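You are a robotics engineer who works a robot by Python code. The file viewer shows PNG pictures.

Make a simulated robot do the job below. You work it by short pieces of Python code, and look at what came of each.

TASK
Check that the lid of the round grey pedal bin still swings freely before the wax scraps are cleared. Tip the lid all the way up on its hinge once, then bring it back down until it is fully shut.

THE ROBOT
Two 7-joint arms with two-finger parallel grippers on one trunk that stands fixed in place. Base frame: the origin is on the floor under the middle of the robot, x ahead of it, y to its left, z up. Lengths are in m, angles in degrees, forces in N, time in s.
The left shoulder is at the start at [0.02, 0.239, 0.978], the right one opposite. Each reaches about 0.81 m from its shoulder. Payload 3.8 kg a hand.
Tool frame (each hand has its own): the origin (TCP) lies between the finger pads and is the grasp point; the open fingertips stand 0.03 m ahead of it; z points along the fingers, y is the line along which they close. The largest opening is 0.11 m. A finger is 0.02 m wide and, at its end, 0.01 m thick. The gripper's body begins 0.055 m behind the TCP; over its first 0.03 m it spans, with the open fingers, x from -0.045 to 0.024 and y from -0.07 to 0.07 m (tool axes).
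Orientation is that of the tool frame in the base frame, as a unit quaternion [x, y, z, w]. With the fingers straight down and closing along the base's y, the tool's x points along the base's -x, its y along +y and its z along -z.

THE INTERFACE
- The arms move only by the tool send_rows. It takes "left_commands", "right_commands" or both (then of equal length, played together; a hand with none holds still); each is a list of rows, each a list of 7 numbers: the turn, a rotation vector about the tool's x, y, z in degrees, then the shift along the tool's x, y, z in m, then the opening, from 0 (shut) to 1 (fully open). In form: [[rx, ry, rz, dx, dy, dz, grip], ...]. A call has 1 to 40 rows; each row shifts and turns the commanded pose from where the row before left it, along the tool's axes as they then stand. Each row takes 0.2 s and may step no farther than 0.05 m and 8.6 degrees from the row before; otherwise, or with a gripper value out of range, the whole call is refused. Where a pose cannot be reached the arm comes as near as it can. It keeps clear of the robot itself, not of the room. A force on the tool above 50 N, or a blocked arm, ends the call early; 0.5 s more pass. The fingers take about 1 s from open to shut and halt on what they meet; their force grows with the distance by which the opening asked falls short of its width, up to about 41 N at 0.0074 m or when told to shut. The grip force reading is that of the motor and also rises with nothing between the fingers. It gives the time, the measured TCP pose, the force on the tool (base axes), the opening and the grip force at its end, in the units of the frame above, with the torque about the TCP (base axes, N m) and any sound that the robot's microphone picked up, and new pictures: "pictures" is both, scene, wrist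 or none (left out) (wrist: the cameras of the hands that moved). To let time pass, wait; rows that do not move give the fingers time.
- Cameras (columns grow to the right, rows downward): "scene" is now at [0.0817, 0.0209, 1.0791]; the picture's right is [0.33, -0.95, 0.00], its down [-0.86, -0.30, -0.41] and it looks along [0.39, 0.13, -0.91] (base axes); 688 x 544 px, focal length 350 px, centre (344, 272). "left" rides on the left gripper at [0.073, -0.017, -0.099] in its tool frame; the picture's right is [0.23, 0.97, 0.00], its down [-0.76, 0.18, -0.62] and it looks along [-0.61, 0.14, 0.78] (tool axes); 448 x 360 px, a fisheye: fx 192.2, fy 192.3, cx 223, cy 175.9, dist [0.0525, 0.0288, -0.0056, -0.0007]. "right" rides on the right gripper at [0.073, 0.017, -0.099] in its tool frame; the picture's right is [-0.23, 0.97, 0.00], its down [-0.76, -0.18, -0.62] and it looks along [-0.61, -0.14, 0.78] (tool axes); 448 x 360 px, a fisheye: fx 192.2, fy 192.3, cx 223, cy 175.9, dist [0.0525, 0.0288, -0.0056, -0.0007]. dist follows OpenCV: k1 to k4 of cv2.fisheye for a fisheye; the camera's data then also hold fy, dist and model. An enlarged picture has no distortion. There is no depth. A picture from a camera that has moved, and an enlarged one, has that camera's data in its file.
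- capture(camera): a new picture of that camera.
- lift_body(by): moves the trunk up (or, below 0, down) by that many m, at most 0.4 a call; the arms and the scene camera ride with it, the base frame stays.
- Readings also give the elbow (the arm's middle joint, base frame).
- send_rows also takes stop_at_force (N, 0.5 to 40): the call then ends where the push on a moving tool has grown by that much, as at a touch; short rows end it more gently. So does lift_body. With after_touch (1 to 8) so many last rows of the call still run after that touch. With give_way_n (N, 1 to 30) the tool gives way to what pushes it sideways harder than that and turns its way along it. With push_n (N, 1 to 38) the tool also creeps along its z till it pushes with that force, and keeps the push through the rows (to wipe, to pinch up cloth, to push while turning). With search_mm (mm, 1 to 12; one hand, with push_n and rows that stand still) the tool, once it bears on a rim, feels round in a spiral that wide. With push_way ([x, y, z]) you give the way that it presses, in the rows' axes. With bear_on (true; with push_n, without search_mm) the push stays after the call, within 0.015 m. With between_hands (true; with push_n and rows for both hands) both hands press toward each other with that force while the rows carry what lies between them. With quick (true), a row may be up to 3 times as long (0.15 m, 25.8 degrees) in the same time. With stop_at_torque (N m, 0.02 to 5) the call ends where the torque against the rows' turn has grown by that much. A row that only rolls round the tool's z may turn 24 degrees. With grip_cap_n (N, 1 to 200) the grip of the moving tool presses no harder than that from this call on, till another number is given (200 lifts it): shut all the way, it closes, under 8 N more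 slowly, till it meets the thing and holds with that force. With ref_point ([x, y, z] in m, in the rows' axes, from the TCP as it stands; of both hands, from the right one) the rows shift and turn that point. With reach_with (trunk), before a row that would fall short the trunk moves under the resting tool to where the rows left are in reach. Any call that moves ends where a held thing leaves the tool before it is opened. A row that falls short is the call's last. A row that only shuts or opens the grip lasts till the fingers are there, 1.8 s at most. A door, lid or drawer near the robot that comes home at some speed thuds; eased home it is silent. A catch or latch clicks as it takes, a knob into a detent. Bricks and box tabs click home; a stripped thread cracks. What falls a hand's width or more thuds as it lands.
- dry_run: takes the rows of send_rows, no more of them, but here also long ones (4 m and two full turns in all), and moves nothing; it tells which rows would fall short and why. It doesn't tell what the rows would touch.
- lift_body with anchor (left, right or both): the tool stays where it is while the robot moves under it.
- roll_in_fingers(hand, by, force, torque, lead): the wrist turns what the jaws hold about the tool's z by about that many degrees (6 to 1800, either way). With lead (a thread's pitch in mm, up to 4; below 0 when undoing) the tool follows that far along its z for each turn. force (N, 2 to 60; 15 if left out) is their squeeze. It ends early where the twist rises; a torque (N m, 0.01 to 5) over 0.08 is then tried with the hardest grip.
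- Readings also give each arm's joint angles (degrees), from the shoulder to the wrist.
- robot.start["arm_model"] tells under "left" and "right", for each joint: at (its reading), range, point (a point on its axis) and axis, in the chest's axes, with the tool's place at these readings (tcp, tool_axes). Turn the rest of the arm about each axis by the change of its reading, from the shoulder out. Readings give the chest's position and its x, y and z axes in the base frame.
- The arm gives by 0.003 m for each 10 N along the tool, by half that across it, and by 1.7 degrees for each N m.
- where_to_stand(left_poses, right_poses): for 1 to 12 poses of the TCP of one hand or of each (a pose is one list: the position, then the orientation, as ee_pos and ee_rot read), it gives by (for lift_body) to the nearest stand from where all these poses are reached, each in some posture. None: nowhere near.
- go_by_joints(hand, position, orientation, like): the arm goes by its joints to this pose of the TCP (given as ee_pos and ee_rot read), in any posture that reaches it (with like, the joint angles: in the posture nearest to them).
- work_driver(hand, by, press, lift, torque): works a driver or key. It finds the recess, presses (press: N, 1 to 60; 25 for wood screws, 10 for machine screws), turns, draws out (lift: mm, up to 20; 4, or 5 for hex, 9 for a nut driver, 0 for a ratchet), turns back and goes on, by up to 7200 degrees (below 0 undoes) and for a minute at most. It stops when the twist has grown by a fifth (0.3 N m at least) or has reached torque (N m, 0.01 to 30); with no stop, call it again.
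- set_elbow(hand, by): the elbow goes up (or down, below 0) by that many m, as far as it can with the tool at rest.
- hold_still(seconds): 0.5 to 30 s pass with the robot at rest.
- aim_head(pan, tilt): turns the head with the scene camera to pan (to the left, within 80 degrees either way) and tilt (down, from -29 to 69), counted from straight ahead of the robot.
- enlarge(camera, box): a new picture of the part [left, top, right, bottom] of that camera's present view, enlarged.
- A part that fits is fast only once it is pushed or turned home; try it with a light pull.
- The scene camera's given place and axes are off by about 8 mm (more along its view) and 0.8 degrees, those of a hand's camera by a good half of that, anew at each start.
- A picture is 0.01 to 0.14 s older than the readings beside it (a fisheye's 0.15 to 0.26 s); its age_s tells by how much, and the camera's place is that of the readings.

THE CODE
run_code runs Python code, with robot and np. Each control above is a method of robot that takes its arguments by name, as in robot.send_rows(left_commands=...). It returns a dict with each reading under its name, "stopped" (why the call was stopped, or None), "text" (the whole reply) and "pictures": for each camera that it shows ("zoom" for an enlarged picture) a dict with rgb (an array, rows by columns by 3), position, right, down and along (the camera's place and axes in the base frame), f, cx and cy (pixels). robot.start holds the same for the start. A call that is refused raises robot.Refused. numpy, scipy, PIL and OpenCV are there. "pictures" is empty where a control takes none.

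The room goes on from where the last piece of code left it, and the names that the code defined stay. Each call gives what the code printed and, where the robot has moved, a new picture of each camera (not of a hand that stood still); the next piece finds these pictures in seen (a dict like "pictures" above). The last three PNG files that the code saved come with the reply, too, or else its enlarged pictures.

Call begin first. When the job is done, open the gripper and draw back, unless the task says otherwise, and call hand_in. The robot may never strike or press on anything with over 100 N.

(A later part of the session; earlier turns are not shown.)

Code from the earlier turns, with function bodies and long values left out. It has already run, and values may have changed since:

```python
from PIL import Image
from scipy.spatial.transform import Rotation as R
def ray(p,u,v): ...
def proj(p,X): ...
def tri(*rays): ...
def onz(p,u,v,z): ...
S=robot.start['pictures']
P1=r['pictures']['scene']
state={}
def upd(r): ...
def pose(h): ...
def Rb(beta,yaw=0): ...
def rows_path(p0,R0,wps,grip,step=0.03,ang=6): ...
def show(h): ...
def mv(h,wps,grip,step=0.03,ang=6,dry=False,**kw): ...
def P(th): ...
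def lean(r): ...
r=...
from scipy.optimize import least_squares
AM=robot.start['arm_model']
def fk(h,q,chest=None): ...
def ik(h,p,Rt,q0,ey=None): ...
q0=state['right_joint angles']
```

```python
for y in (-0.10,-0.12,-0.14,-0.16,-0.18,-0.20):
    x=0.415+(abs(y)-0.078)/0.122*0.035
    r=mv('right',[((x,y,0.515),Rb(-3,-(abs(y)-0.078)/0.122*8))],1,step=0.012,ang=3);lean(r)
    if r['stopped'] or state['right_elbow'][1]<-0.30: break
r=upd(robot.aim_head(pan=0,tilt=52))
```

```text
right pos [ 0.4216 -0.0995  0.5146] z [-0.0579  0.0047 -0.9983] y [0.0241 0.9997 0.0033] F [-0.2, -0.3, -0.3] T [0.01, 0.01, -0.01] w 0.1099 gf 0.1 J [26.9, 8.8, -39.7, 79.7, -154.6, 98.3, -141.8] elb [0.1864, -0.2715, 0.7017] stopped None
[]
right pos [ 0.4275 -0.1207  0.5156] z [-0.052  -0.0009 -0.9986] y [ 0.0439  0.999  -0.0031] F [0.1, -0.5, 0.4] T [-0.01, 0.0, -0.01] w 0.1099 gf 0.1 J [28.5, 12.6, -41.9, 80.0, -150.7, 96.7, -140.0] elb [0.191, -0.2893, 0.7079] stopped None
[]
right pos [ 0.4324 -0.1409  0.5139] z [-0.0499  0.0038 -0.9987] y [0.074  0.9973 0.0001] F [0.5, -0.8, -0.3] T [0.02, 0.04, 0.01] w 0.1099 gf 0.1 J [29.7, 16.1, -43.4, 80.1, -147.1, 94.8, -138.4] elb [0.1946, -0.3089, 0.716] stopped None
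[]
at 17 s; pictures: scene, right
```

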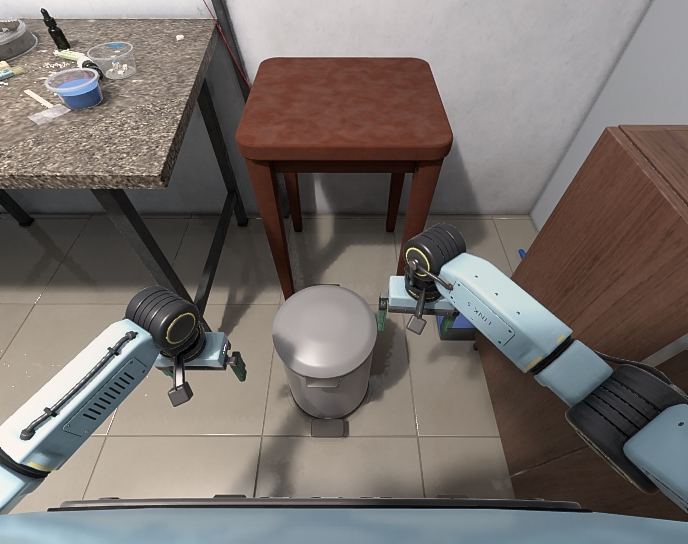

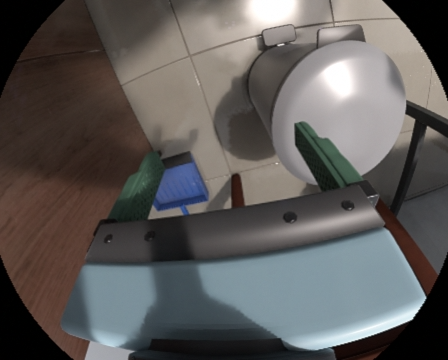

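```python
Rt=lambda a: R.from_euler('x',a,degrees=True)*Rb(-5,-5)
print(Rt(10).apply([0,0,1]))
for y,a in ((-0.155,3),(-0.17,6),(-0.185,9),(-0.20,12)):
    if state['right_elbow'][1]<-0.275:
        r=upd(robot.set_elbow(hand='right',by=-0.02));show('right');lean(r)
    if state['right_elbow'][1]<-0.29: print('elbow too far out');break
    r=mv('right',[((0.44,y,0.515),Rt(a))],1,step=0.012,ang=3);lean(r)
    if r['stopped']: break
if state['right_elbow'][1]<-0.275:
    r=upd(robot.set_elbow(hand='right',by=-0.02));show('right');lean(r)
```

```text
[-0.0868  0.1805 -0.9797]
right pos [ 0.4317 -0.1396  0.5145] z [-0.0499  0.0038 -0.9987] y [0.074  0.9973 0.0001] F [1.0, 0.9, -0.4] T [-0.01, 0.02, -0.04] w 0.1099 gf 0.2 J [25.0, 10.1, -32.7, 80.0, -156.9, 98.6, -145.7] elb [0.1791, -0.2791, 0.6981] stopped None
[]
right pos [ 0.4416 -0.1535  0.5157] z [-0.0831  0.0637 -0.9945] y [0.0923 0.9942 0.056 ] F [-0.4, 0.2, -0.1] T [-0.03, 0.0, 0.03] w 0.1099 gf 0.1 J [26.8, 12.3, -31.8, 77.2, -151.0, 97.2, -147.3] elb [0.186, -0.2908, 0.7024] stopped None
[]
right pos [ 0.4414 -0.1552  0.5144] z [-0.0831  0.0637 -0.9945] y [0.0923 0.9942 0.056 ] F [0.8, -1.2, -1.4] T [0.01, 0.0, 0.02] w 0.1099 gf 0.1 J [24.9, 9.5, -27.0, 77.4, -155.6, 98.9, -150.5] elb [0.1779, -0.2807, 0.6987] stopped None
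[]
right pos [ 0.4399 -0.1686  0.5147] z [-0.0876  0.1053 -0.9906] y [0.0844 0.9916 0.098 ] F [0.1, -0.8, -0.7] T [-0.02, -0.02, -0.03] w 0.1099 gf 0.1 J [24.8, 12.7, -26.9, 78.5, -150.6, 98.1, -151.5] elb [0.1758, -0.2983, 0.6998] stopped None
[]
right pos [ 0.4401 -0.169   0.5151] z [-0.0895  0.1074 -0.9902] y [0.0846 0.9914 0.0999] F [-0.6, 0.6, 0.3] T [-0.04, -0.04, 0.0] w 0.1099 gf 0.1 J [23.4, 9.5, -22.1, 78.3, -155.5, 99.7, -154.9] elb [0.173, -0.2819, 0.6951] stopped None
[]
right pos [ 0.4398 -0.185   0.5153] z [-0.0894  0.1628 -0.9826] y [0.0833 0.9843 0.1555] F [-0.4, -0.6, 0.1] T [-0.02, -0.01, -0.02] w 0.1099 gf 0.0 J [23.3, 13.3, -22.2, 78.6, -149.1, 97.7, -155.9] elb [0.1709, -0.3032, 0.697] stopped None
[]
right pos [ 0.4396 -0.1848  0.5157] z [-0.0871  0.1668 -0.9821] y [0.0853 0.9835 0.1594] F [0.5, 0.6, -0.3] T [0.0, -0.02, 0.02] w 0.1099 gf 0.1 J [21.9, 9.5, -16.8, 78.6, -154.4, 99.7, -159.6] elb [0.1677, -0.2822, 0.6918] stopped None
[]
right pos [ 0.4405 -0.2019  0.515 ] z [-0.0868  0.2122 -0.9734] y [0.0894 0.9748 0.2045] F [0.2, -0.3, 0.0] T [0.01, 0.0, 0.0] w 0.1099 gf 0.0 J [21.8, 12.8, -16.5, 78.5, -149.0, 98.2, -160.5] elb [0.1668, -0.3027, 0.6967] stopped None
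[]
right pos [ 0.4396 -0.2005  0.5156] z [-0.0868  0.2143 -0.9729] y [0.0896 0.9743 0.2066] F [-0.4, 0.1, 0.4] T [-0.02, 0.0, 0.02] w 0.1099 gf 0.0 J [20.9, 9.2, -11.7, 78.4, -154.0, 100.0, -163.9] elb [0.1612, -0.2846, 0.6935] stopped None
[]
at 24 s; pictures: scene, right
```

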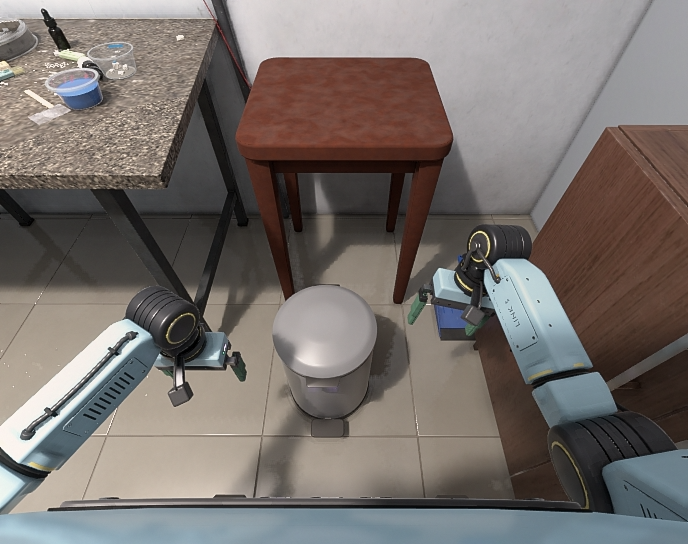

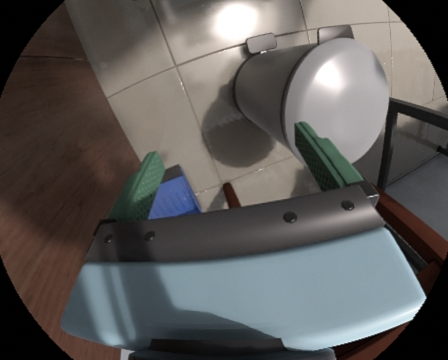

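```python
z=robot.enlarge(camera='scene',box=[255,275,395,445]);Z2=z['pictures']['zoom'];Image.fromarray(Z2['rgb']).save('z1.png')
r=upd(robot.aim_head(pan=75,tilt=45)); Image.fromarray(r['pictures']['scene']['rgb']).save('a.png')
r=upd(robot.aim_head(pan=35,tilt=45)); P5=r['pictures']['scene']
```

```text
at 27 s; pictures: scene, z1.png, a.png
```

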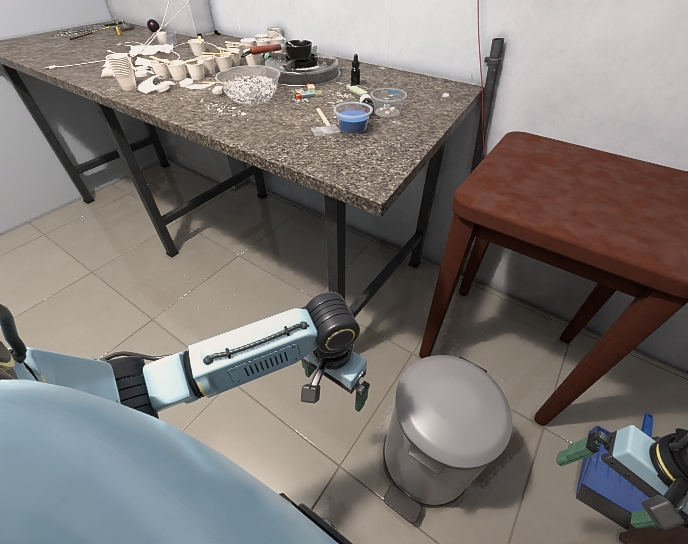

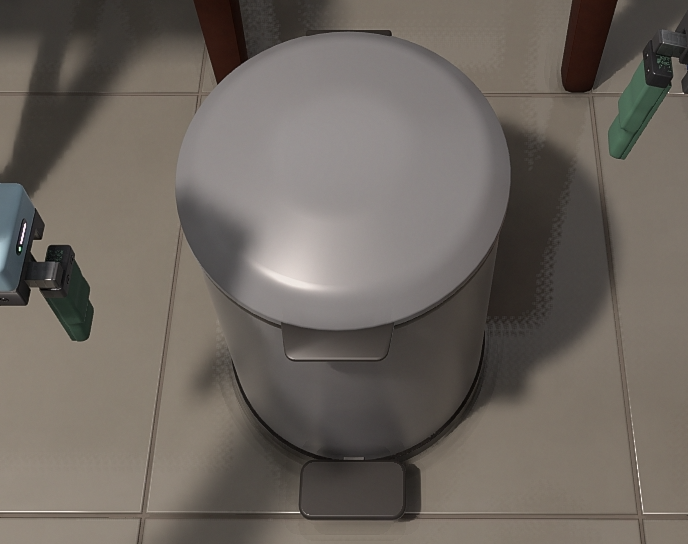

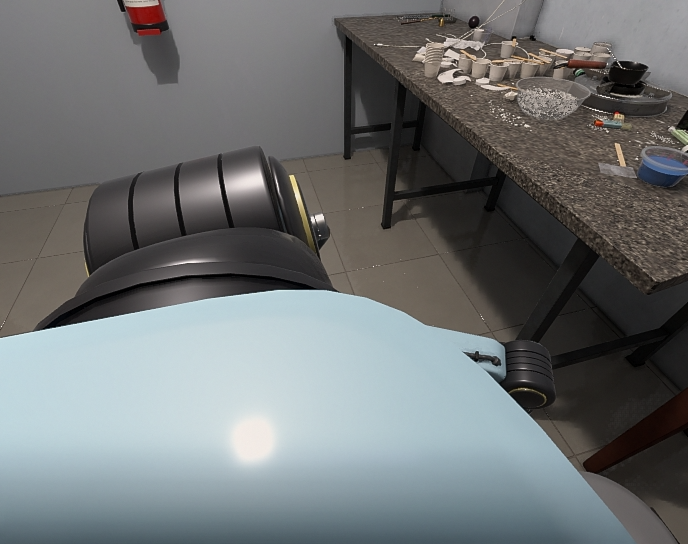

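```python
P6=dict(position=None)
print('table corner top',tri(ray(P1,168,192),ray(P5,382,205),ray(S['scene'],278,31)))
print('leg foot',onz(S['left'],258,157,0))
print('stool corner',tri(ray(P1,268,76),ray(P5,513,132)))
for z in (0.65,0.7,0.75,0.78): print(z,onz(P1,168,192,z),onz(P5,382,205,z), onz(P1,222,39,z))
for p,Rr in [((0.44,0.23,0.44),Rb(35,-45)),((0.46,0.22,0.42),Rb(40,-60))]:
    print(ik('left',np.array(p),Rr,state['left_joint angles']))
    mv('left',[(p,Rr)],1,dry=True)
```

```text
table corner top (array([0.6509, 0.3403, 0.6877]), [0.003187556157221342, 0.003619758800280728, 0.003615538840198836])
leg foot [0.6113 0.4365 0.    ]
stool corner (array([1.2181, 0.2294, 0.6744]), [0.0041811820426222905, 0.004181182042622228])
0.65 [0.699  0.3671 0.65  ] [0.6965 0.3679 0.65  ] [1.6421 0.4686 0.65  ]
0.7 [0.6329 0.3263 0.7   ] [0.6306 0.3333 0.7   ] [1.4711 0.4165 0.7   ]
0.75 [0.5668 0.2855 0.75  ] [0.5647 0.2987 0.75  ] [1.3001 0.3644 0.75  ]
0.78 [0.5272 0.261  0.78  ] [0.5252 0.2779 0.78  ] [1.1975 0.3331 0.78  ]
(array([ 10.5,  30.5, -31.5,  77.9,  53.4, -43.1, -35.9]), np.float64(0.0), array([0.0961, 0.389 , 0.703 ]), array([0.3628, 0.3071, 0.5956]))
every row is in reach
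(array([ 15.2,  19.1, -17.4,  59.3,  65.1, -53.2, -75.8]), np.float64(0.0), array([0.1271, 0.3358, 0.6899]), array([0.3988, 0.3258, 0.5655]))
every row is in reach
at 27 s; pictures: scene
```

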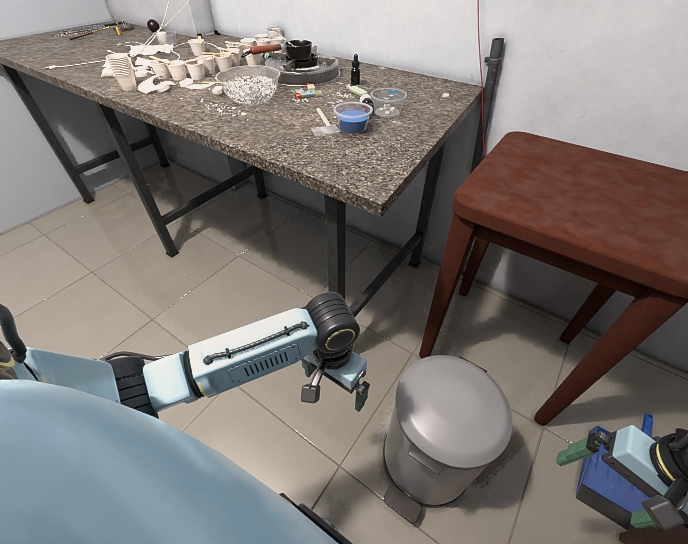

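```python
r=upd(robot.aim_head(pan=5,tilt=52))
print(ik('left',np.array((0.42,0.24,0.39)),Rb(50,-65),state['left_joint angles']))
r=mv('left',[((0.40,0.25,0.45),Rb(25,-35)),((0.42,0.24,0.39),Rb(50,-65))],1,step=0.02,ang=5,pictures='wrist');lean(r)
L1=robot.capture(camera='left')['pictures']['left']
print(proj(L1,[[0.375,0.044,0.355],[0.64,0.044,0.355]]))
```

```text
(array([  12.9,   14.3,   -0.6,   46.8,   73.8,  -61.5, -105.4]), np.float64(0.0), array([0.1178, 0.3181, 0.6813]), array([0.3584, 0.3719, 0.5121]))
left pos [0.4198 0.2401 0.3895] z [ 0.3198 -0.6978 -0.6409] y [ 0.9074  0.4202 -0.0047] F [-0.5, -0.5, 0.9] T [0.02, 0.04, -0.02] w 0.1099 gf 0.1 J [16.2, 25.7, -30.4, 46.8, 101.9, -49.2, -104.7] elb [0.1299, 0.3611, 0.7037] stopped None
[]
[[131.8553 137.5216]
 [260.7665 170.2911]]
at 32 s; pictures: scene, left
```

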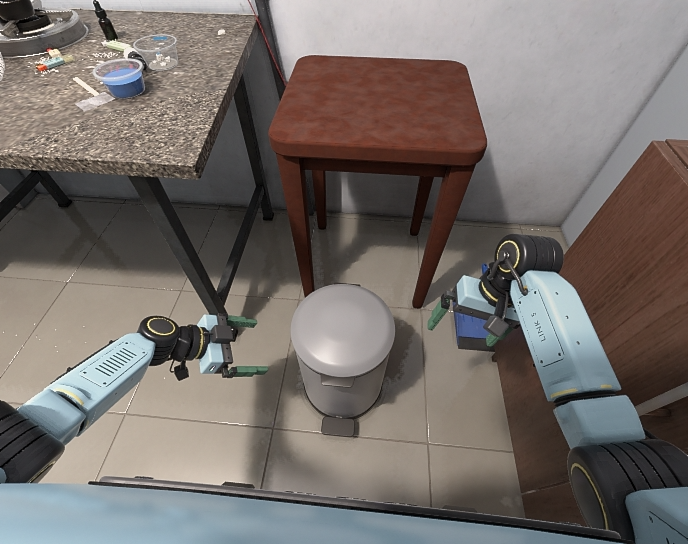

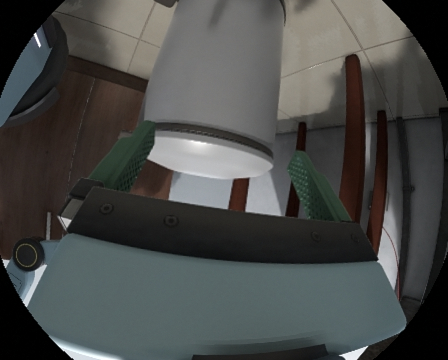

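```python
def zoom(cam,box,name):
    z=robot.enlarge(camera=cam,box=[int(b) for b in box])['pictures']['zoom'];Image.fromarray(z['rgb']).save(name);return z
def zoomat(cam,X,half,name):
    p=robot.capture(camera=cam)['pictures'][cam];u,v=proj(p,X)[0]
    h,w=p['rgb'].shape[:2]
    u=np.clip(u,half,w-half);v=np.clip(v,half,h-half)
    return zoom(cam,[u-half,v-half,u+half,v+half],name)
ZA=zoom('left',[160,90,300,200],'z1.png')
r=mv('left',[((0.36,0.20,0.39),Rb(50,-78))],1,step=0.02,ang=5);lean(r)
ZB=zoomat('left',[0.385,0.044,0.355],30,'z2.png')
ZC=zoomat('left',[0.47,0.044,0.355],60,'z3.png')
for z in (ZA,ZB,ZC): print({a:b for a,b in z.items() if a!='rgb'})
```

```text
left pos [0.3596 0.1983 0.3896] z [ 0.1615 -0.7412 -0.6516] y [ 0.977   0.2133 -0.0005] F [0.1, -0.4, 0.3] T [0.02, 0.04, -0.02] w 0.1099 gf 0.0 J [9.9, 28.5, -34.7, 59.8, 97.1, -51.0, -103.3] elb [0.0911, 0.3771, 0.6966] stopped None
[]
{'position': array([0.3517, 0.3445, 0.3968]), 'right': array([ 0.8213,  0.5416, -0.1794]), 'down': array([0.1705, 0.0671, 0.9831]), 'along': array([ 0.5445, -0.8379, -0.0373]), 'f': 558.4, 'cx': 199.6, 'cy': 325.5, 'age_s': 0.245}
{'position': array([0.316 , 0.3143, 0.3981]), 'right': array([ 0.9201,  0.3518, -0.1723]), 'down': array([0.1775, 0.0176, 0.984 ]), 'along': array([ 0.3492, -0.9359, -0.0462]), 'f': 1382.0, 'cx': 351.8, 'cy': 410.8, 'age_s': 0.247}
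{'position': array([0.316 , 0.3143, 0.3981]), 'right': array([ 0.9201,  0.3518, -0.1723]), 'down': array([0.1775, 0.0176, 0.984 ]), 'along': array([ 0.3492, -0.9359, -0.0462]), 'f': 649.7, 'cx': 96.3, 'cy': 274.5, 'age_s': 0.247}
at 34 s; pictures: scene, left, z1.png, z2.png, z3.png
```

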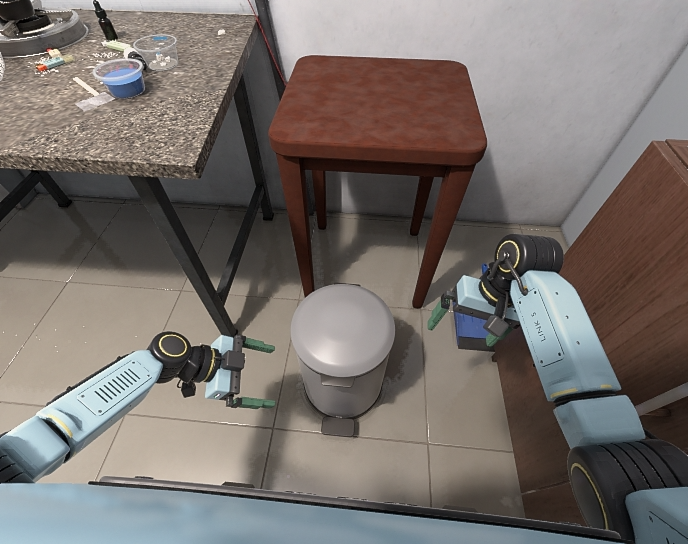

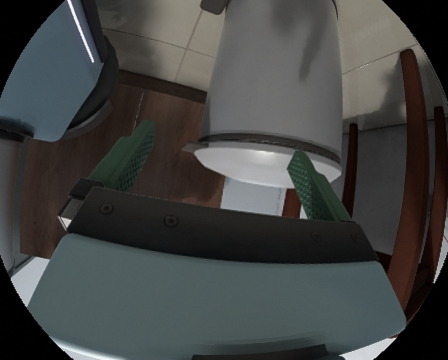

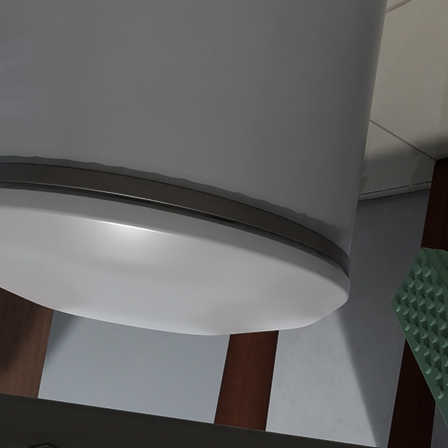

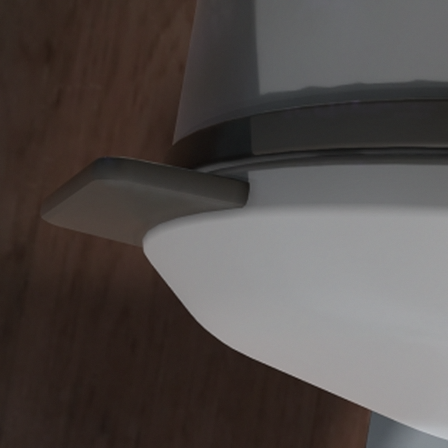

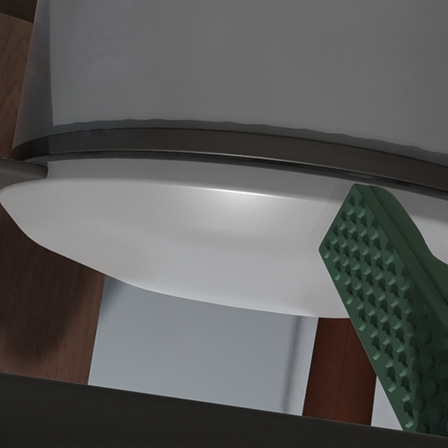

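```python
def ony(p,u,v,y):
    o,d=ray(p,u,v);return o+d*(y-o[1])/d[1]
for n,(u,v,y) in dict(root_top=(246,205,.081),root_bot=(248,183,.081),tip_top=(100,178,.079),tip_bot=(102,158,.079),far_tip=(42,215,.012)).items(): print(n,ony(ZB,u,v,y))
print('tri root',tri(ray(ZB,246,205),ray(Z2,282,322)))
print('tri root R',tri(ray(ZB,246,205),ray(S['right'],333.3,63)))
r=mv('left',[((0.30,0.16,0.42),Rb(45,-40)),((0.30,0.044,0.41),Rb(45,0))],1,dry=True)
print(ik('left',np.array((0.30,0.044,0.41)),Rb(45,0),state['left_joint angles']))
print(ik('left',np.array((0.36,0.044,0.37)),Rb(45,0),state['left_joint angles']))
```

```text
root_top [0.377  0.081  0.3547]
root_bot [0.3766 0.081  0.3509]
tip_top [0.3516 0.079  0.3557]
tip_bot [0.3513 0.079  0.3523]
far_tip [0.351  0.012  0.3544]
tri root (array([0.385 , 0.0815, 0.3578]), [0.008507652476863158, 0.008507652476863138])
tri root R (array([0.3823, 0.0768, 0.355 ]), [0.004304974568418737, 0.004304974568418718])
every row is in reach
(array([ -20.2,   -7.4,  -27.1,   84.6,  126.4,   35. , -126.4]), np.float64(0.0), array([-0.066 ,  0.1838,  0.6718]), array([0.1656, 0.0439, 0.5443]))
(array([  -7.7,  -11.1,  -21.5,   65.6,  122.4,   28.3, -120.7]), np.float64(0.0), array([0.0043, 0.166 , 0.6641]), array([0.2256, 0.0439, 0.5043]))
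at 34 s; pictures: scene
```

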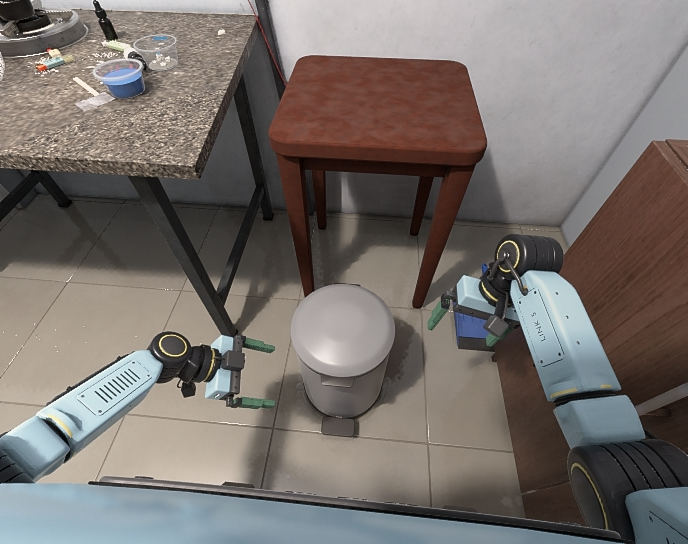

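```python
r=mv('left',[((0.31,0.16,0.42),Rb(45,-40)),((0.305,0.044,0.41),Rb(45,0))],1,step=0.02,ang=5);lean(r)
ZD=zoomat('left',[0.37,0.044,0.355],70,'z1.png')
ZE=zoomat('scene',[0.37,0.044,0.37],50,'z2.png')
for z in (ZD,ZE): print({a:b for a,b in z.items() if a!='rgb'})
```

```text
left pos [0.3039 0.0478 0.4115] z [ 0.7093 -0.0063 -0.7049] y [ 0.0042  1.     -0.0048] F [0.5, 0.3, -0.7] T [-0.01, 0.04, 0.03] w 0.1099 gf 0.1 J [13.2, 17.5, -81.6, 85.0, 147.9, 66.2, -85.1] elb [0.0956, 0.3068, 0.6738] stopped None
[]
{'position': array([0.1815, 0.0295, 0.429 ]), 'right': array([-0.1584,  0.9734, -0.1655]), 'down': array([0.0963, 0.182 , 0.9785]), 'along': array([ 0.9827,  0.139 , -0.1226]), 'f': 527.2, 'cx': 237.8, 'cy': 387.7, 'age_s': 0.23}
{'position': array([0.1021, 0.0073, 1.0971]), 'right': array([ 0.0878, -0.9961,  0.0001]), 'down': array([-0.7856, -0.0693, -0.6148]), 'along': array([ 0.6125,  0.0539, -0.7887]), 'f': 1903.4, 'cx': 382.1, 'cy': -326.4, 'age_s': 0.038}
at 38 s; pictures: scene, left, z1.png, z2.png
```

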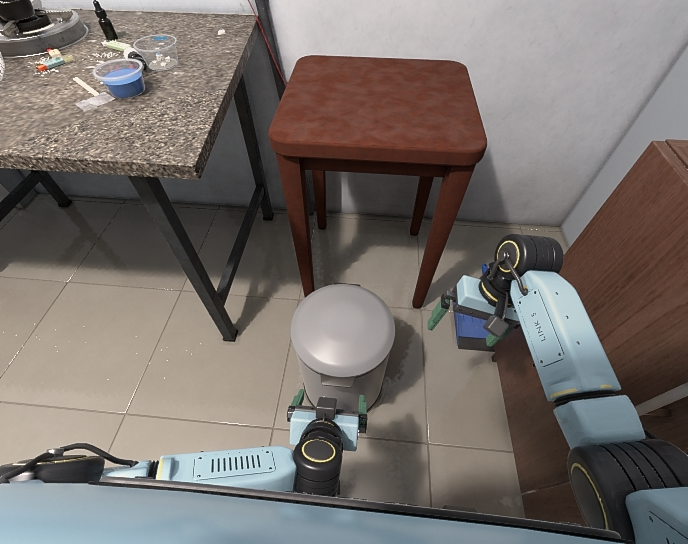

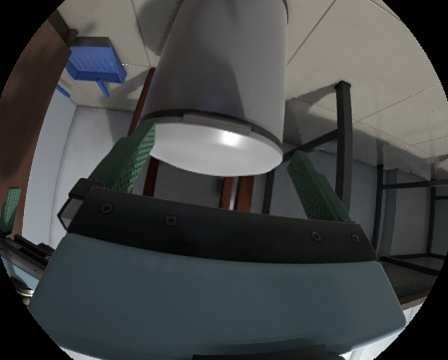

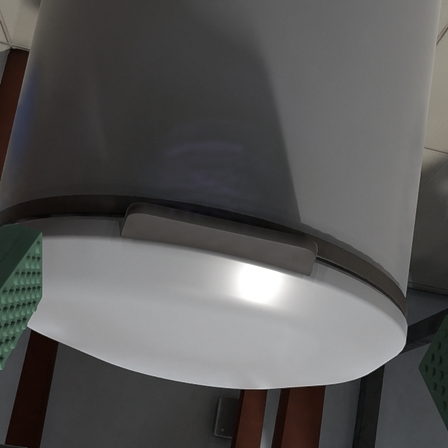

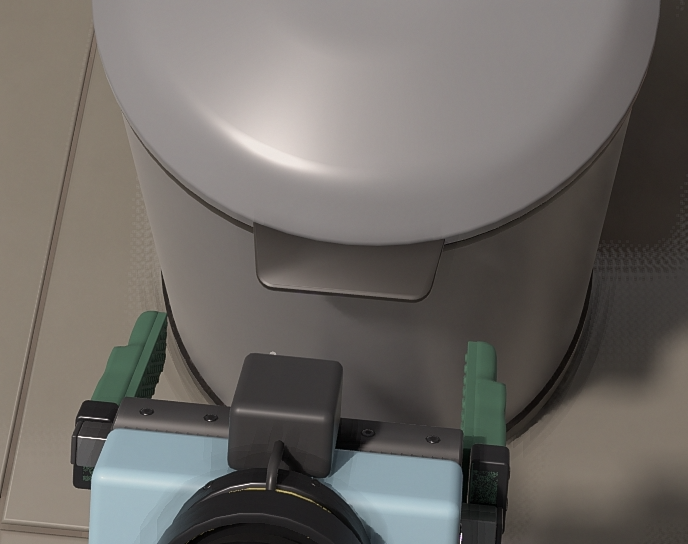

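```python
p,Rr=pose('left')
for sy in (1,-1):
    for x in (-0.01,0.01):
        X=p+Rr.apply([x,sy*0.055,0.03]);print(sy,x,X,proj(ZE,X),proj(ZD,X),proj(seen['left'],X))
print('root L',tri(ray(ZD,310,275),ray(ZB,246,205)))
print('root L w scene',tri(ray(ZD,310,275),ray(ZE,254,223)))
print('root R w scene',tri(ray(ZD,121,236),ray(ZE,444,240)))
print('tip mid',tri(ray(ZD,220,228),ray(ZE,342,295)))
for z in (0.352,0.355,0.358): print(z,onz(ZE,254,223,z),onz(ZE,444,240,z),onz(ZE,258,275,z),onz(ZE,432,290,z),onz(ZE,342,295,z),onz(ZE,348,245,z))
ZF=zoomat('right',[0.375,0.044,0.355],35,'z1.png')
```

```text
1 -0.01 [0.3325 0.1026 0.3972] [[178.2346 335.2825]] [[408.2988 377.0255]] [[283.4366 172.1143]]
1 0.01 [0.3184 0.1026 0.383 ] [[175.6362 386.6429]] [[438.0821 322.7043]] [[293.0348 153.1604]]
-1 -0.01 [ 0.332  -0.0074  0.3977] [[477.7103 362.6961]] [[ 41.5889 305.5725]] [[154.4432 147.1895]]
-1 0.01 [ 0.3179 -0.0074  0.3835] [[473.9858 414.4456]] [[ 41.8343 238.4311]] [[155.4285 124.4034]]
root L (array([0.3778, 0.0783, 0.3546]), [0.00039734958709362856, 0.00039734958709359067])
root L w scene (array([0.397 , 0.0843, 0.3477]), [0.0012986975653346252, 0.0012986975653346332])
root R w scene (array([0.3949, 0.0049, 0.3502]), [0.0031545065099239772, 0.003154506509923985])
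tip mid (array([0.3705, 0.0432, 0.3476]), [0.003666216842693651, 0.003666216842693636])
0.352 [0.395  0.0851 0.352 ] [0.3947 0.008  0.352 ] [0.3739 0.0808 0.352 ] [0.3739 0.0113 0.352 ] [0.3688 0.0467 0.352 ] [0.3893 0.0463 0.352 ]
0.355 [0.3938 0.0848 0.355 ] [0.3935 0.008  0.355 ] [0.3728 0.0805 0.355 ] [0.3729 0.0113 0.355 ] [0.3677 0.0465 0.355 ] [0.3881 0.0461 0.355 ]
0.358 [0.3927 0.0845 0.358 ] [0.3924 0.008  0.358 ] [0.3717 0.0802 0.358 ] [0.3718 0.0113 0.358 ] [0.3667 0.0463 0.358 ] [0.3869 0.046  0.358 ]
at 38 s; pictures: z1.png
```

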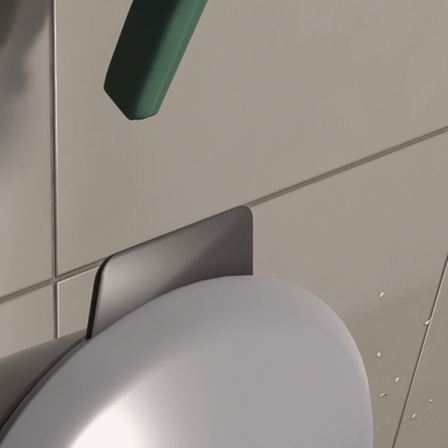

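```python
for uv in [(143,243),(200,322),(235,350),(420,430),(174,148),(195,30)]: print(uv,ony(ZB,*uv,0.044))
def Rc(beta,s=1):
    b=np.radians(beta);z=np.array([np.sin(b),0,-np.cos(b)]);x=np.array([0,s*1.,0]);y=np.cross(z,x)
    return R.from_matrix(np.c_[x,y,z])
H=np.array([0.627,0.043,0.351]);rho=0.27
def beta_of(t): return float(np.interp(t,[0,30,55,110],[60,60,35,35]))
for s in (1,-1):
    print(s,ik('left',np.array((0.31,0.043,0.385)),Rc(60,s),state['left_joint angles']))
    wps=[((0.305,0.043,0.40),Rc(55,s))]+[(P(t)-0.012*Rc(beta_of(t),s).apply([0,0,1]),Rc(beta_of(t),s)) for t in range(0,111,10)]
    rows=rows_path(*pose('left'),wps,0.3,0.05,8.5);print(len(rows))
    print(robot.dry_run(left_commands=rows)['text'])
```

```text
(143, 243) [0.3674 0.044  0.36  ]
(200, 322) [0.3816 0.044  0.373 ]
(235, 350) [0.3897 0.044  0.3771]
(420, 430) [0.4329 0.044  0.386 ]
(174, 148) [0.3701 0.044  0.3401]
(195, 30) [0.37  0.044 0.316]
1 (array([  23.6,    9.7, -106.9,   66.5,  140.8,   73.9, -146.2]), np.float64(0.0), array([0.1406, 0.265 , 0.6804]), array([0.1454, 0.0431, 0.4799]))
26
left hand would fall short: row 18, 19, 20, 21, 22, 23, 24, 25, 26 (row 18: joint 5, 7 at its end (1 is at the shoulder); short by 0.01 m and 2.0 degrees; no clear posture reaches the last pose from here; with reach_with the robot looks for a place from which the rows are in reach)
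-1 (array([  6. ,  10. , -75.4,  66.5, 118.5,  59.5,  20.8]), np.float64(0.0), array([0.0605, 0.2666, 0.6595]), array([0.1455, 0.0429, 0.48  ]))
26
left hand would fall short: row 26 (row 26: the arm is stretched; short by 0.028 m and 0.0 degrees; no clear posture reaches the last pose from here; with reach_with the robot looks for a place from which the rows are in reach)
at 38 s; pictures: scene
```

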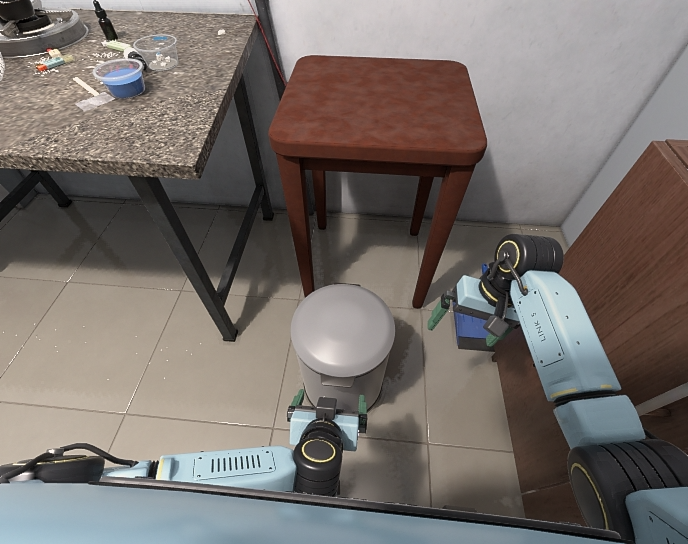

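```python
r=mv('left',[((0.305,0.043,0.405),Rc(50,-1)),((0.305,0.043,0.385),Rc(58,-1))],0.25,step=0.01,ang=5);lean(r)
ZD=zoomat('left',[0.355,0.043,0.36],50,'z1.png')
ZE=zoomat('scene',[0.37,0.044,0.37],45,'z2.png')
ZF=zoomat('right',[0.36,0.044,0.36],35,'z3.png')
```

```text
left pos [0.3065 0.0413 0.3856] z [ 0.8472  0.0053 -0.5312] y [-0.5312 -0.0067 -0.8472] F [0.3, 0.8, 0.3] T [0.01, -0.02, -0.02] w 0.0276 gf 0.0 J [-2.8, 6.9, -59.8, 68.5, 110.5, 51.0, 13.2] elb [0.0185, 0.2527, 0.6574] stopped None
[]
at 43 s; pictures: scene, left, z1.png, z2.png, z3.png
```

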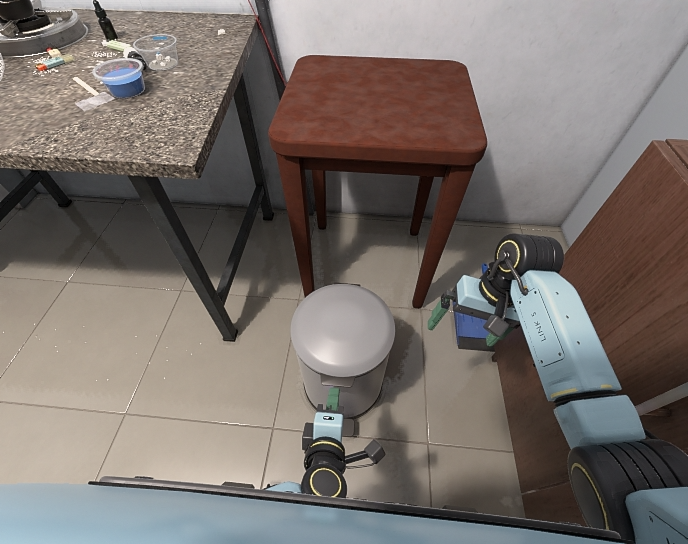

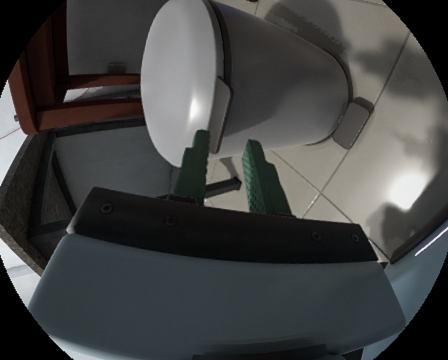

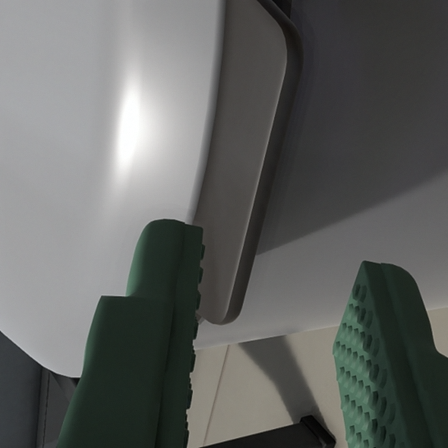

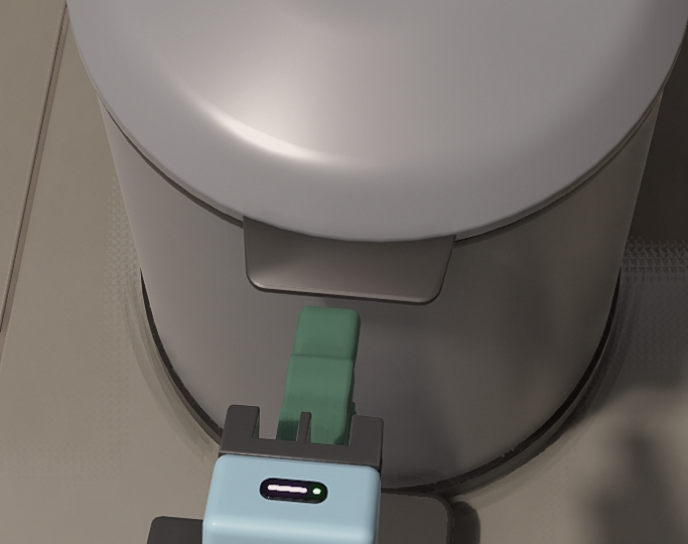

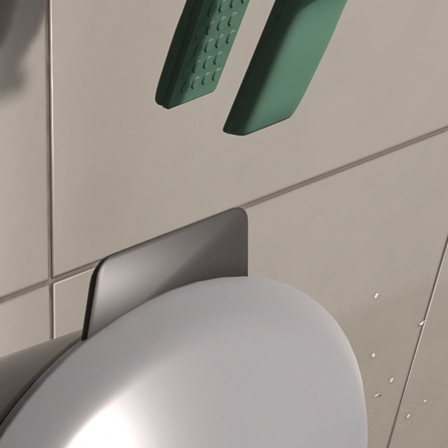

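```python
p,Rr=pose('left');g=state['left_width']/2
T=lambda x,y,z:p+Rr.apply([x,y,z])
print('ZD',proj(ZD,[T(.01,g,.03),T(-.01,g,.03),T(.01,-g,.03)]))
print('ZF',proj(ZF,[T(.01,g,.03),T(-.01,g,.03),T(.01,-g,.03),T(.01,-g-.008,.03),T(-.01,-g-.008,.03)]))
print('ZE',proj(ZE,[T(.01,-g,.03),T(-.01,-g,.03),T(.01,-g-.008,.03),T(-.01,-g-.008,.03)]))
for z in (ZD,ZE,ZF): print(z['f'],z['position'])
```

```text
ZD [[335.8608 268.5035]
 [306.7735 357.2926]
 [185.8415 236.8249]]
ZF [[169.272   89.3461]
 [220.1349  68.5406]
 [222.1811 109.0632]
 [238.8856 115.2884]
 [294.4197  92.6692]]
ZE [[376.0897 356.0721]
 [316.8476 351.3559]
 [377.0047 336.5298]
 [317.5323 331.8237]]
789.7 [ 0.2318 -0.0327  0.4514]
2114.9 [0.1021 0.0072 1.0964]
519.6 [ 0.3796 -0.1978  0.622 ]
at 43 s; pictures: none, as the robot has not moved
```

```python
rD=lambda u,v:ray(ZD,u-22,v+12);rE=lambda u,v:ray(ZE,u+17,v+25);rF=lambda u,v:ray(ZF,u+1,v-21)
print('rootR',tri(rE(455,235),rF(88,338)))
print('rootL',tri(rE(244,217),rF(248,277)))
print('tipR',tri(rE(436,304),rF(105,260),rD(293,42)))
print('tipL',tri(rE(250,287),rF(247,204),rD(225,330)))
for uv in [(291,55),(262,180),(232,305),(220,60),(205,170)]:
    o,d=rD(*uv);print(uv,o+d*(0.355-o[2])/d[2])
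```

```text
rootR (array([0.3835, 0.0011, 0.358 ]), [0.0005658025360682883, 0.000565802536068293])
rootL (array([0.3843, 0.0771, 0.3551]), [0.0007630891862231218, 0.0007630891862231015])
tipR (array([0.3593, 0.0065, 0.3582]), [0.0004925960200560936, 0.0010088262843822473, 0.0007402905538745116])
tipL (array([0.3596, 0.0719, 0.3567]), [0.00020132065345803936, 0.0012458087514492068, 0.0011335304426978905])
(291, 55) [0.3627 0.0093 0.355 ]
(262, 180) [0.3625 0.0354 0.355 ]
(232, 305) [0.3627 0.0678 0.355 ]
(220, 60) [0.388  0.0195 0.355 ]
(205, 170) [0.3857 0.0444 0.355 ]
at 43 s; pictures: none, as the robot has not moved
```

```python
Y=0.040
def wpF(F,beta,g):
    Rr=Rc(beta,-1);return (np.array([F[0],Y,F[1]])-Rr.apply([0,g/2,0.03]),Rr,g/0.11)
def Fnow():
    p,Rr=pose('left');return p+Rr.apply([0,state['left_width']/2,0.03])
def sound(r): print([l for l in r['text'].split('\n') if any(w in l.lower() for w in('sound','lean','short','thud','click','heard','reach'))])
def meanF(s=1.0):
    r=upd(robot.hold_still(seconds=s));print('meanF',r['left_contact_force'],r['left_wrist_torque']);sound(r);return np.array(r['left_contact_force'])
r=mv('left',[wpF((0.32,0.335),60,0.065)],0,step=0.006,ang=3);sound(r)
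F0=meanF()
r=mv('left',[wpF((0.371,0.337),60,0.065)],0,step=0.005,ang=3,stop_at_force=3.5);sound(r)
print(Fnow());meanF()
ZD=zoomat('left',[0.37,0.04,0.355],55,'z1.png')
ZF=zoomat('right',[0.37,0.044,0.36],35,'z3.png')
```

```text
left pos [0.3086 0.041  0.3754] z [ 0.8674 -0.0002 -0.4975] y [-0.4975  0.0032 -0.8674] F [-0.1, -0.3, -0.2] T [-0.04, -0.02, -0.03] w 0.0647 gf 0.1 J [-1.4, 5.7, -61.0, 63.4, 106.0, 50.8, 18.9] elb [0.0269, 0.2449, 0.6551] stopped None
[]
meanF [0.2, -0.1, -0.1] [-0.03, 0.0, 0.01]
[]
left pos [0.363  0.0382 0.3809] z [ 0.8633 -0.0021 -0.5047] y [-0.5047  0.0037 -0.8633] F [0.4, -0.1, -0.1] T [-0.01, -0.01, -0.01] w 0.0647 gf 0.0 J [4.5, 3.5, -59.0, 59.0, 110.2, 46.9, 16.4] elb [0.0601, 0.2327, 0.6554] stopped None
[]
[0.3726 0.0383 0.3378]
meanF [-0.3, 0.3, -0.3] [-0.01, 0.0, 0.01]
[]
at 49 s; pictures: scene, left, z1.png, z3.png
```

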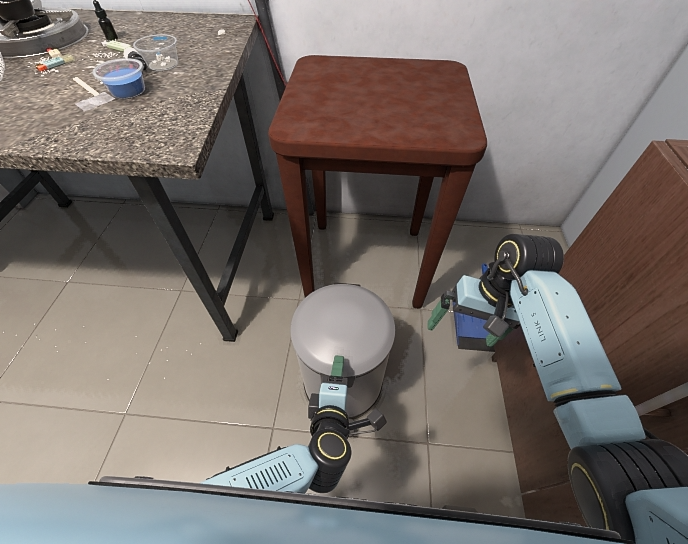

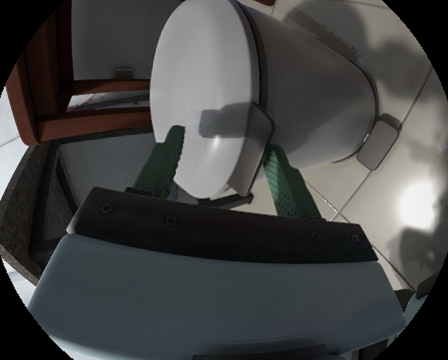

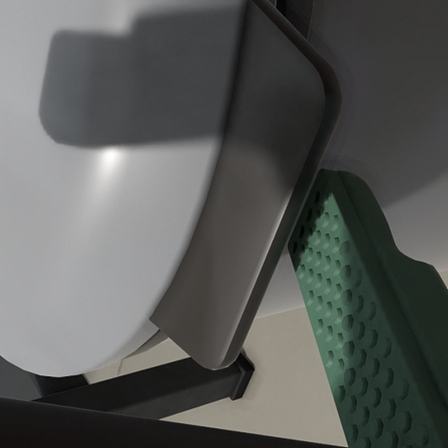

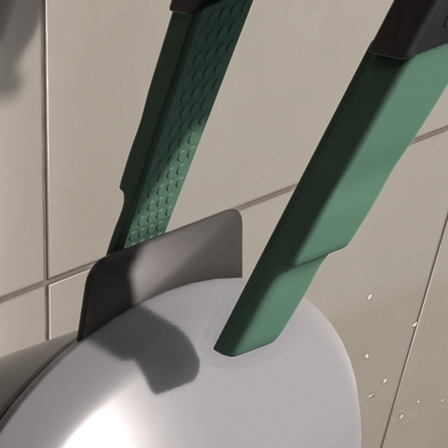

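```python
r=mv('left',[wpF((0.374,0.35),60,0.065),wpF((0.379,0.378),60,0.065)],0,step=0.004,ang=3,stop_at_force=6);sound(r)
print(Fnow());meanF(1.5)
ZD=zoomat('left',[0.38,0.04,0.385],55,'z1.png')
ZE=zoom('scene',[270,265,420,445],'z2.png')
ZF=zoomat('right',[0.38,0.044,0.385],35,'z3.png')
```

```text
left pos [0.369  0.0409 0.422 ] z [ 0.8678  0.0034 -0.4969] y [-0.4969 -0.003  -0.8678] F [-0.4, 0.0, -0.8] T [0.02, 0.05, -0.04] w 0.0648 gf 0.9 J [2.5, 7.4, -57.6, 72.5, 117.6, 50.0, 4.9] elb [0.0529, 0.2558, 0.658] stopped None
[]
[0.3789 0.0409 0.379 ]
meanF [-0.4, -0.4, -1.6] [0.02, 0.0, -0.03]
[]
at 53 s; pictures: scene, left, z1.png, z2.png, z3.png
```

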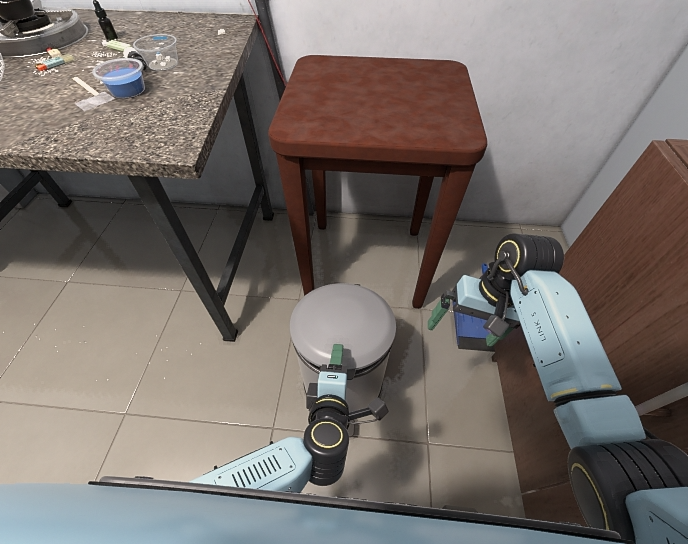

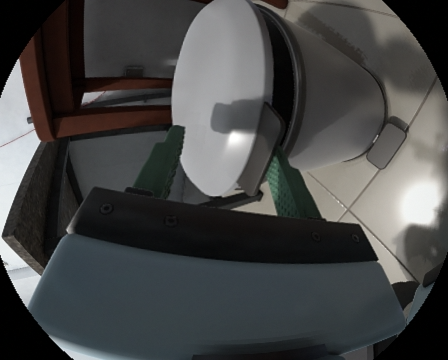

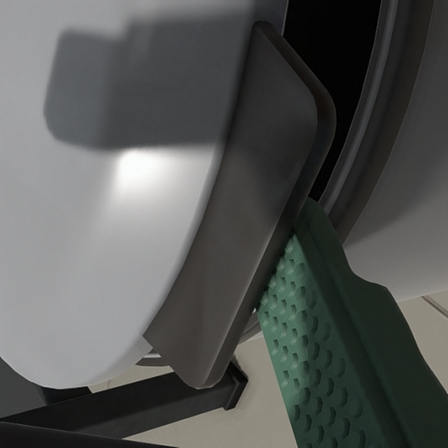

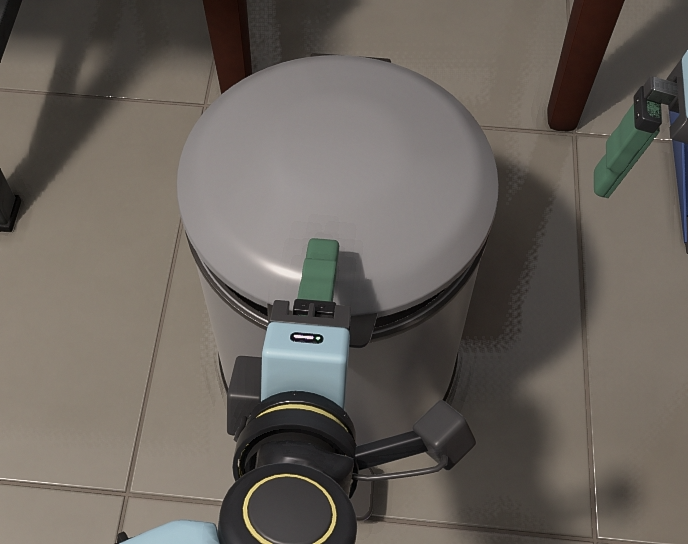

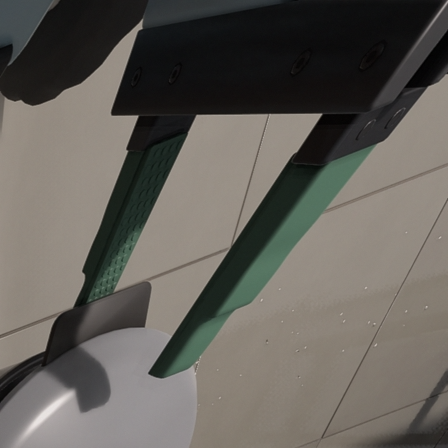

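```python
Hh=np.array([0.627,0.351])
def FF(t,rf): t=np.radians(t);return Hh+rf*np.array([-np.cos(t),np.sin(t)])
r=mv('left',[wpF(FF(9,0.244),60,0.065),wpF(FF(13,0.236),60,0.065),wpF(FF(18,0.234),60,0.06),wpF(FF(24,0.234),60,0.055),wpF(FF(30,0.234),60,0.05)],0,step=0.005,ang=3,stop_at_force=4);sound(r)
print(Fnow());meanF(1.0)
ZD=zoomat('left',Fnow(),60,'z1.png')
ZE=zoom('scene',[270,255,420,445],'z2.png')
Image.fromarray(robot.capture(camera='right')['pictures']['right']['rgb']).save('z3.png')
```

```text
left pos [0.3787 0.0381 0.435 ] z [ 0.8627 -0.0002 -0.5057] y [-0.5057 -0.0082 -0.8627] F [-1.6, 0.5, -0.7] T [-0.01, 0.03, -0.02] w 0.0648 gf 1.3 J [2.8, 7.7, -56.4, 75.7, 121.2, 50.0, 0.5] elb [0.0509, 0.2555, 0.6572] stopped stopped in row 6 (left hand): the force on the tool changed by as much as was asked; the commanded pose now lies on the row's line, as far along as the tool got
[]
[0.3882 0.0378 0.3919]
meanF [-2.2, 0.5, 0.1] [0.0, 0.08, -0.05]
[]
at 56 s; pictures: scene, left, z1.png, z2.png, z3.png
```

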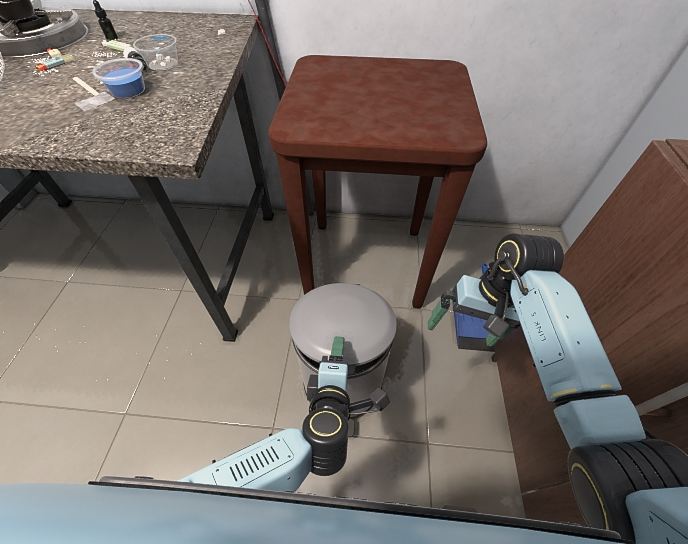

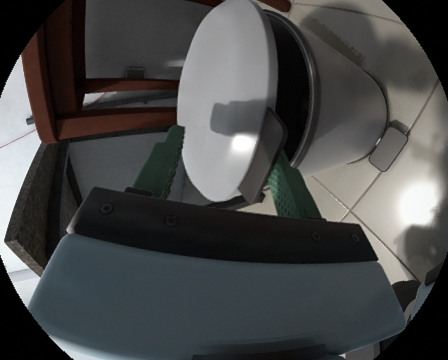

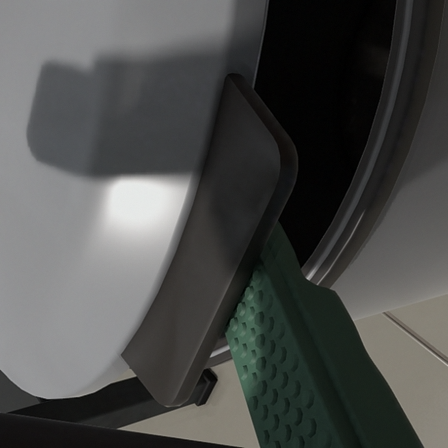

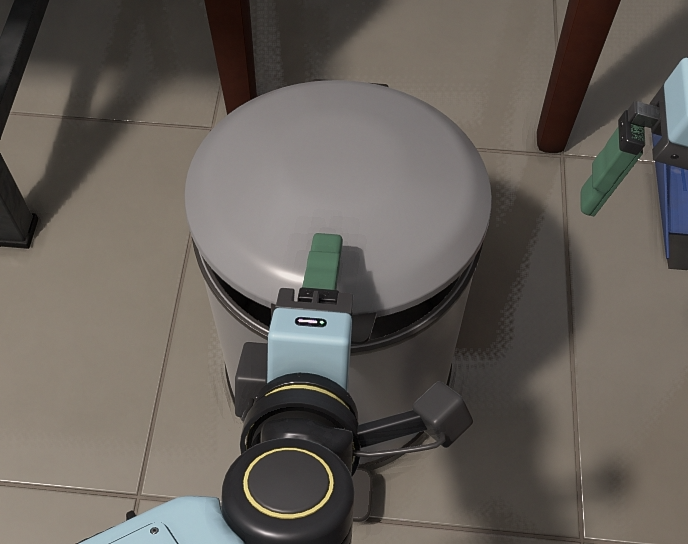

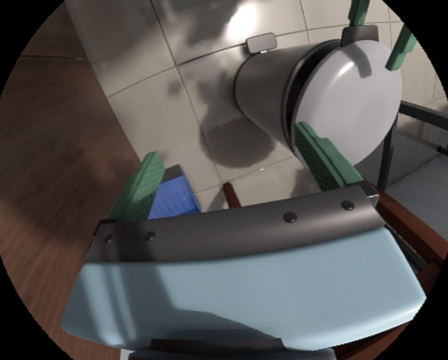

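```python
def wpC(t,rc,beta,g,a=0.026):
    b=np.radians(beta);C=FF(t,rc);return wpF(C+a*np.array([np.sin(b),-np.cos(b)]),beta,g)
p,Rr=pose('left');C=Fnow()-0.026*Rr.apply([0,0,1]);d=C[[0,2]]-Hh;print(C,np.linalg.norm(d),np.degrees(np.arctan2(d[1],-d[0])))
r=mv('left',[wpC(13,0.2682,60,0.065),wpC(18,0.2685,60,0.062),wpC(23,0.2685,60,0.057),wpC(28,0.2685,60,0.05)],0,step=0.005,ang=3,stop_at_force=4.5);sound(r)
print(Fnow());meanF(1.0)
ZD=zoomat('left',Fnow(),60,'z1.png')
ZE=zoom('scene',[270,245,420,445],'z2.png')
Image.fromarray(robot.capture(camera='right')['pictures']['right']['rgb']).save('z3.png')
```

```text
[0.3657 0.0378 0.405 ] 0.266804171297992 11.666519957203048
left pos [0.3987 0.0419 0.5023] z [ 0.8665  0.0007 -0.4992] y [-0.4992 -0.0012 -0.8665] F [-0.5, -0.8, -1.1] T [0.02, 0.05, -0.03] w 0.0501 gf 0.4 J [3.1, 10.2, -53.8, 90.1, 130.8, 55.1, -14.3] elb [0.0572, 0.2739, 0.6587] stopped None
[]
[0.4122 0.0419 0.4656]
meanF [0.3, -0.3, -0.1] [0.01, 0.01, 0.0]
[]
at 60 s; pictures: scene, left, z1.png, z2.png, z3.png
```

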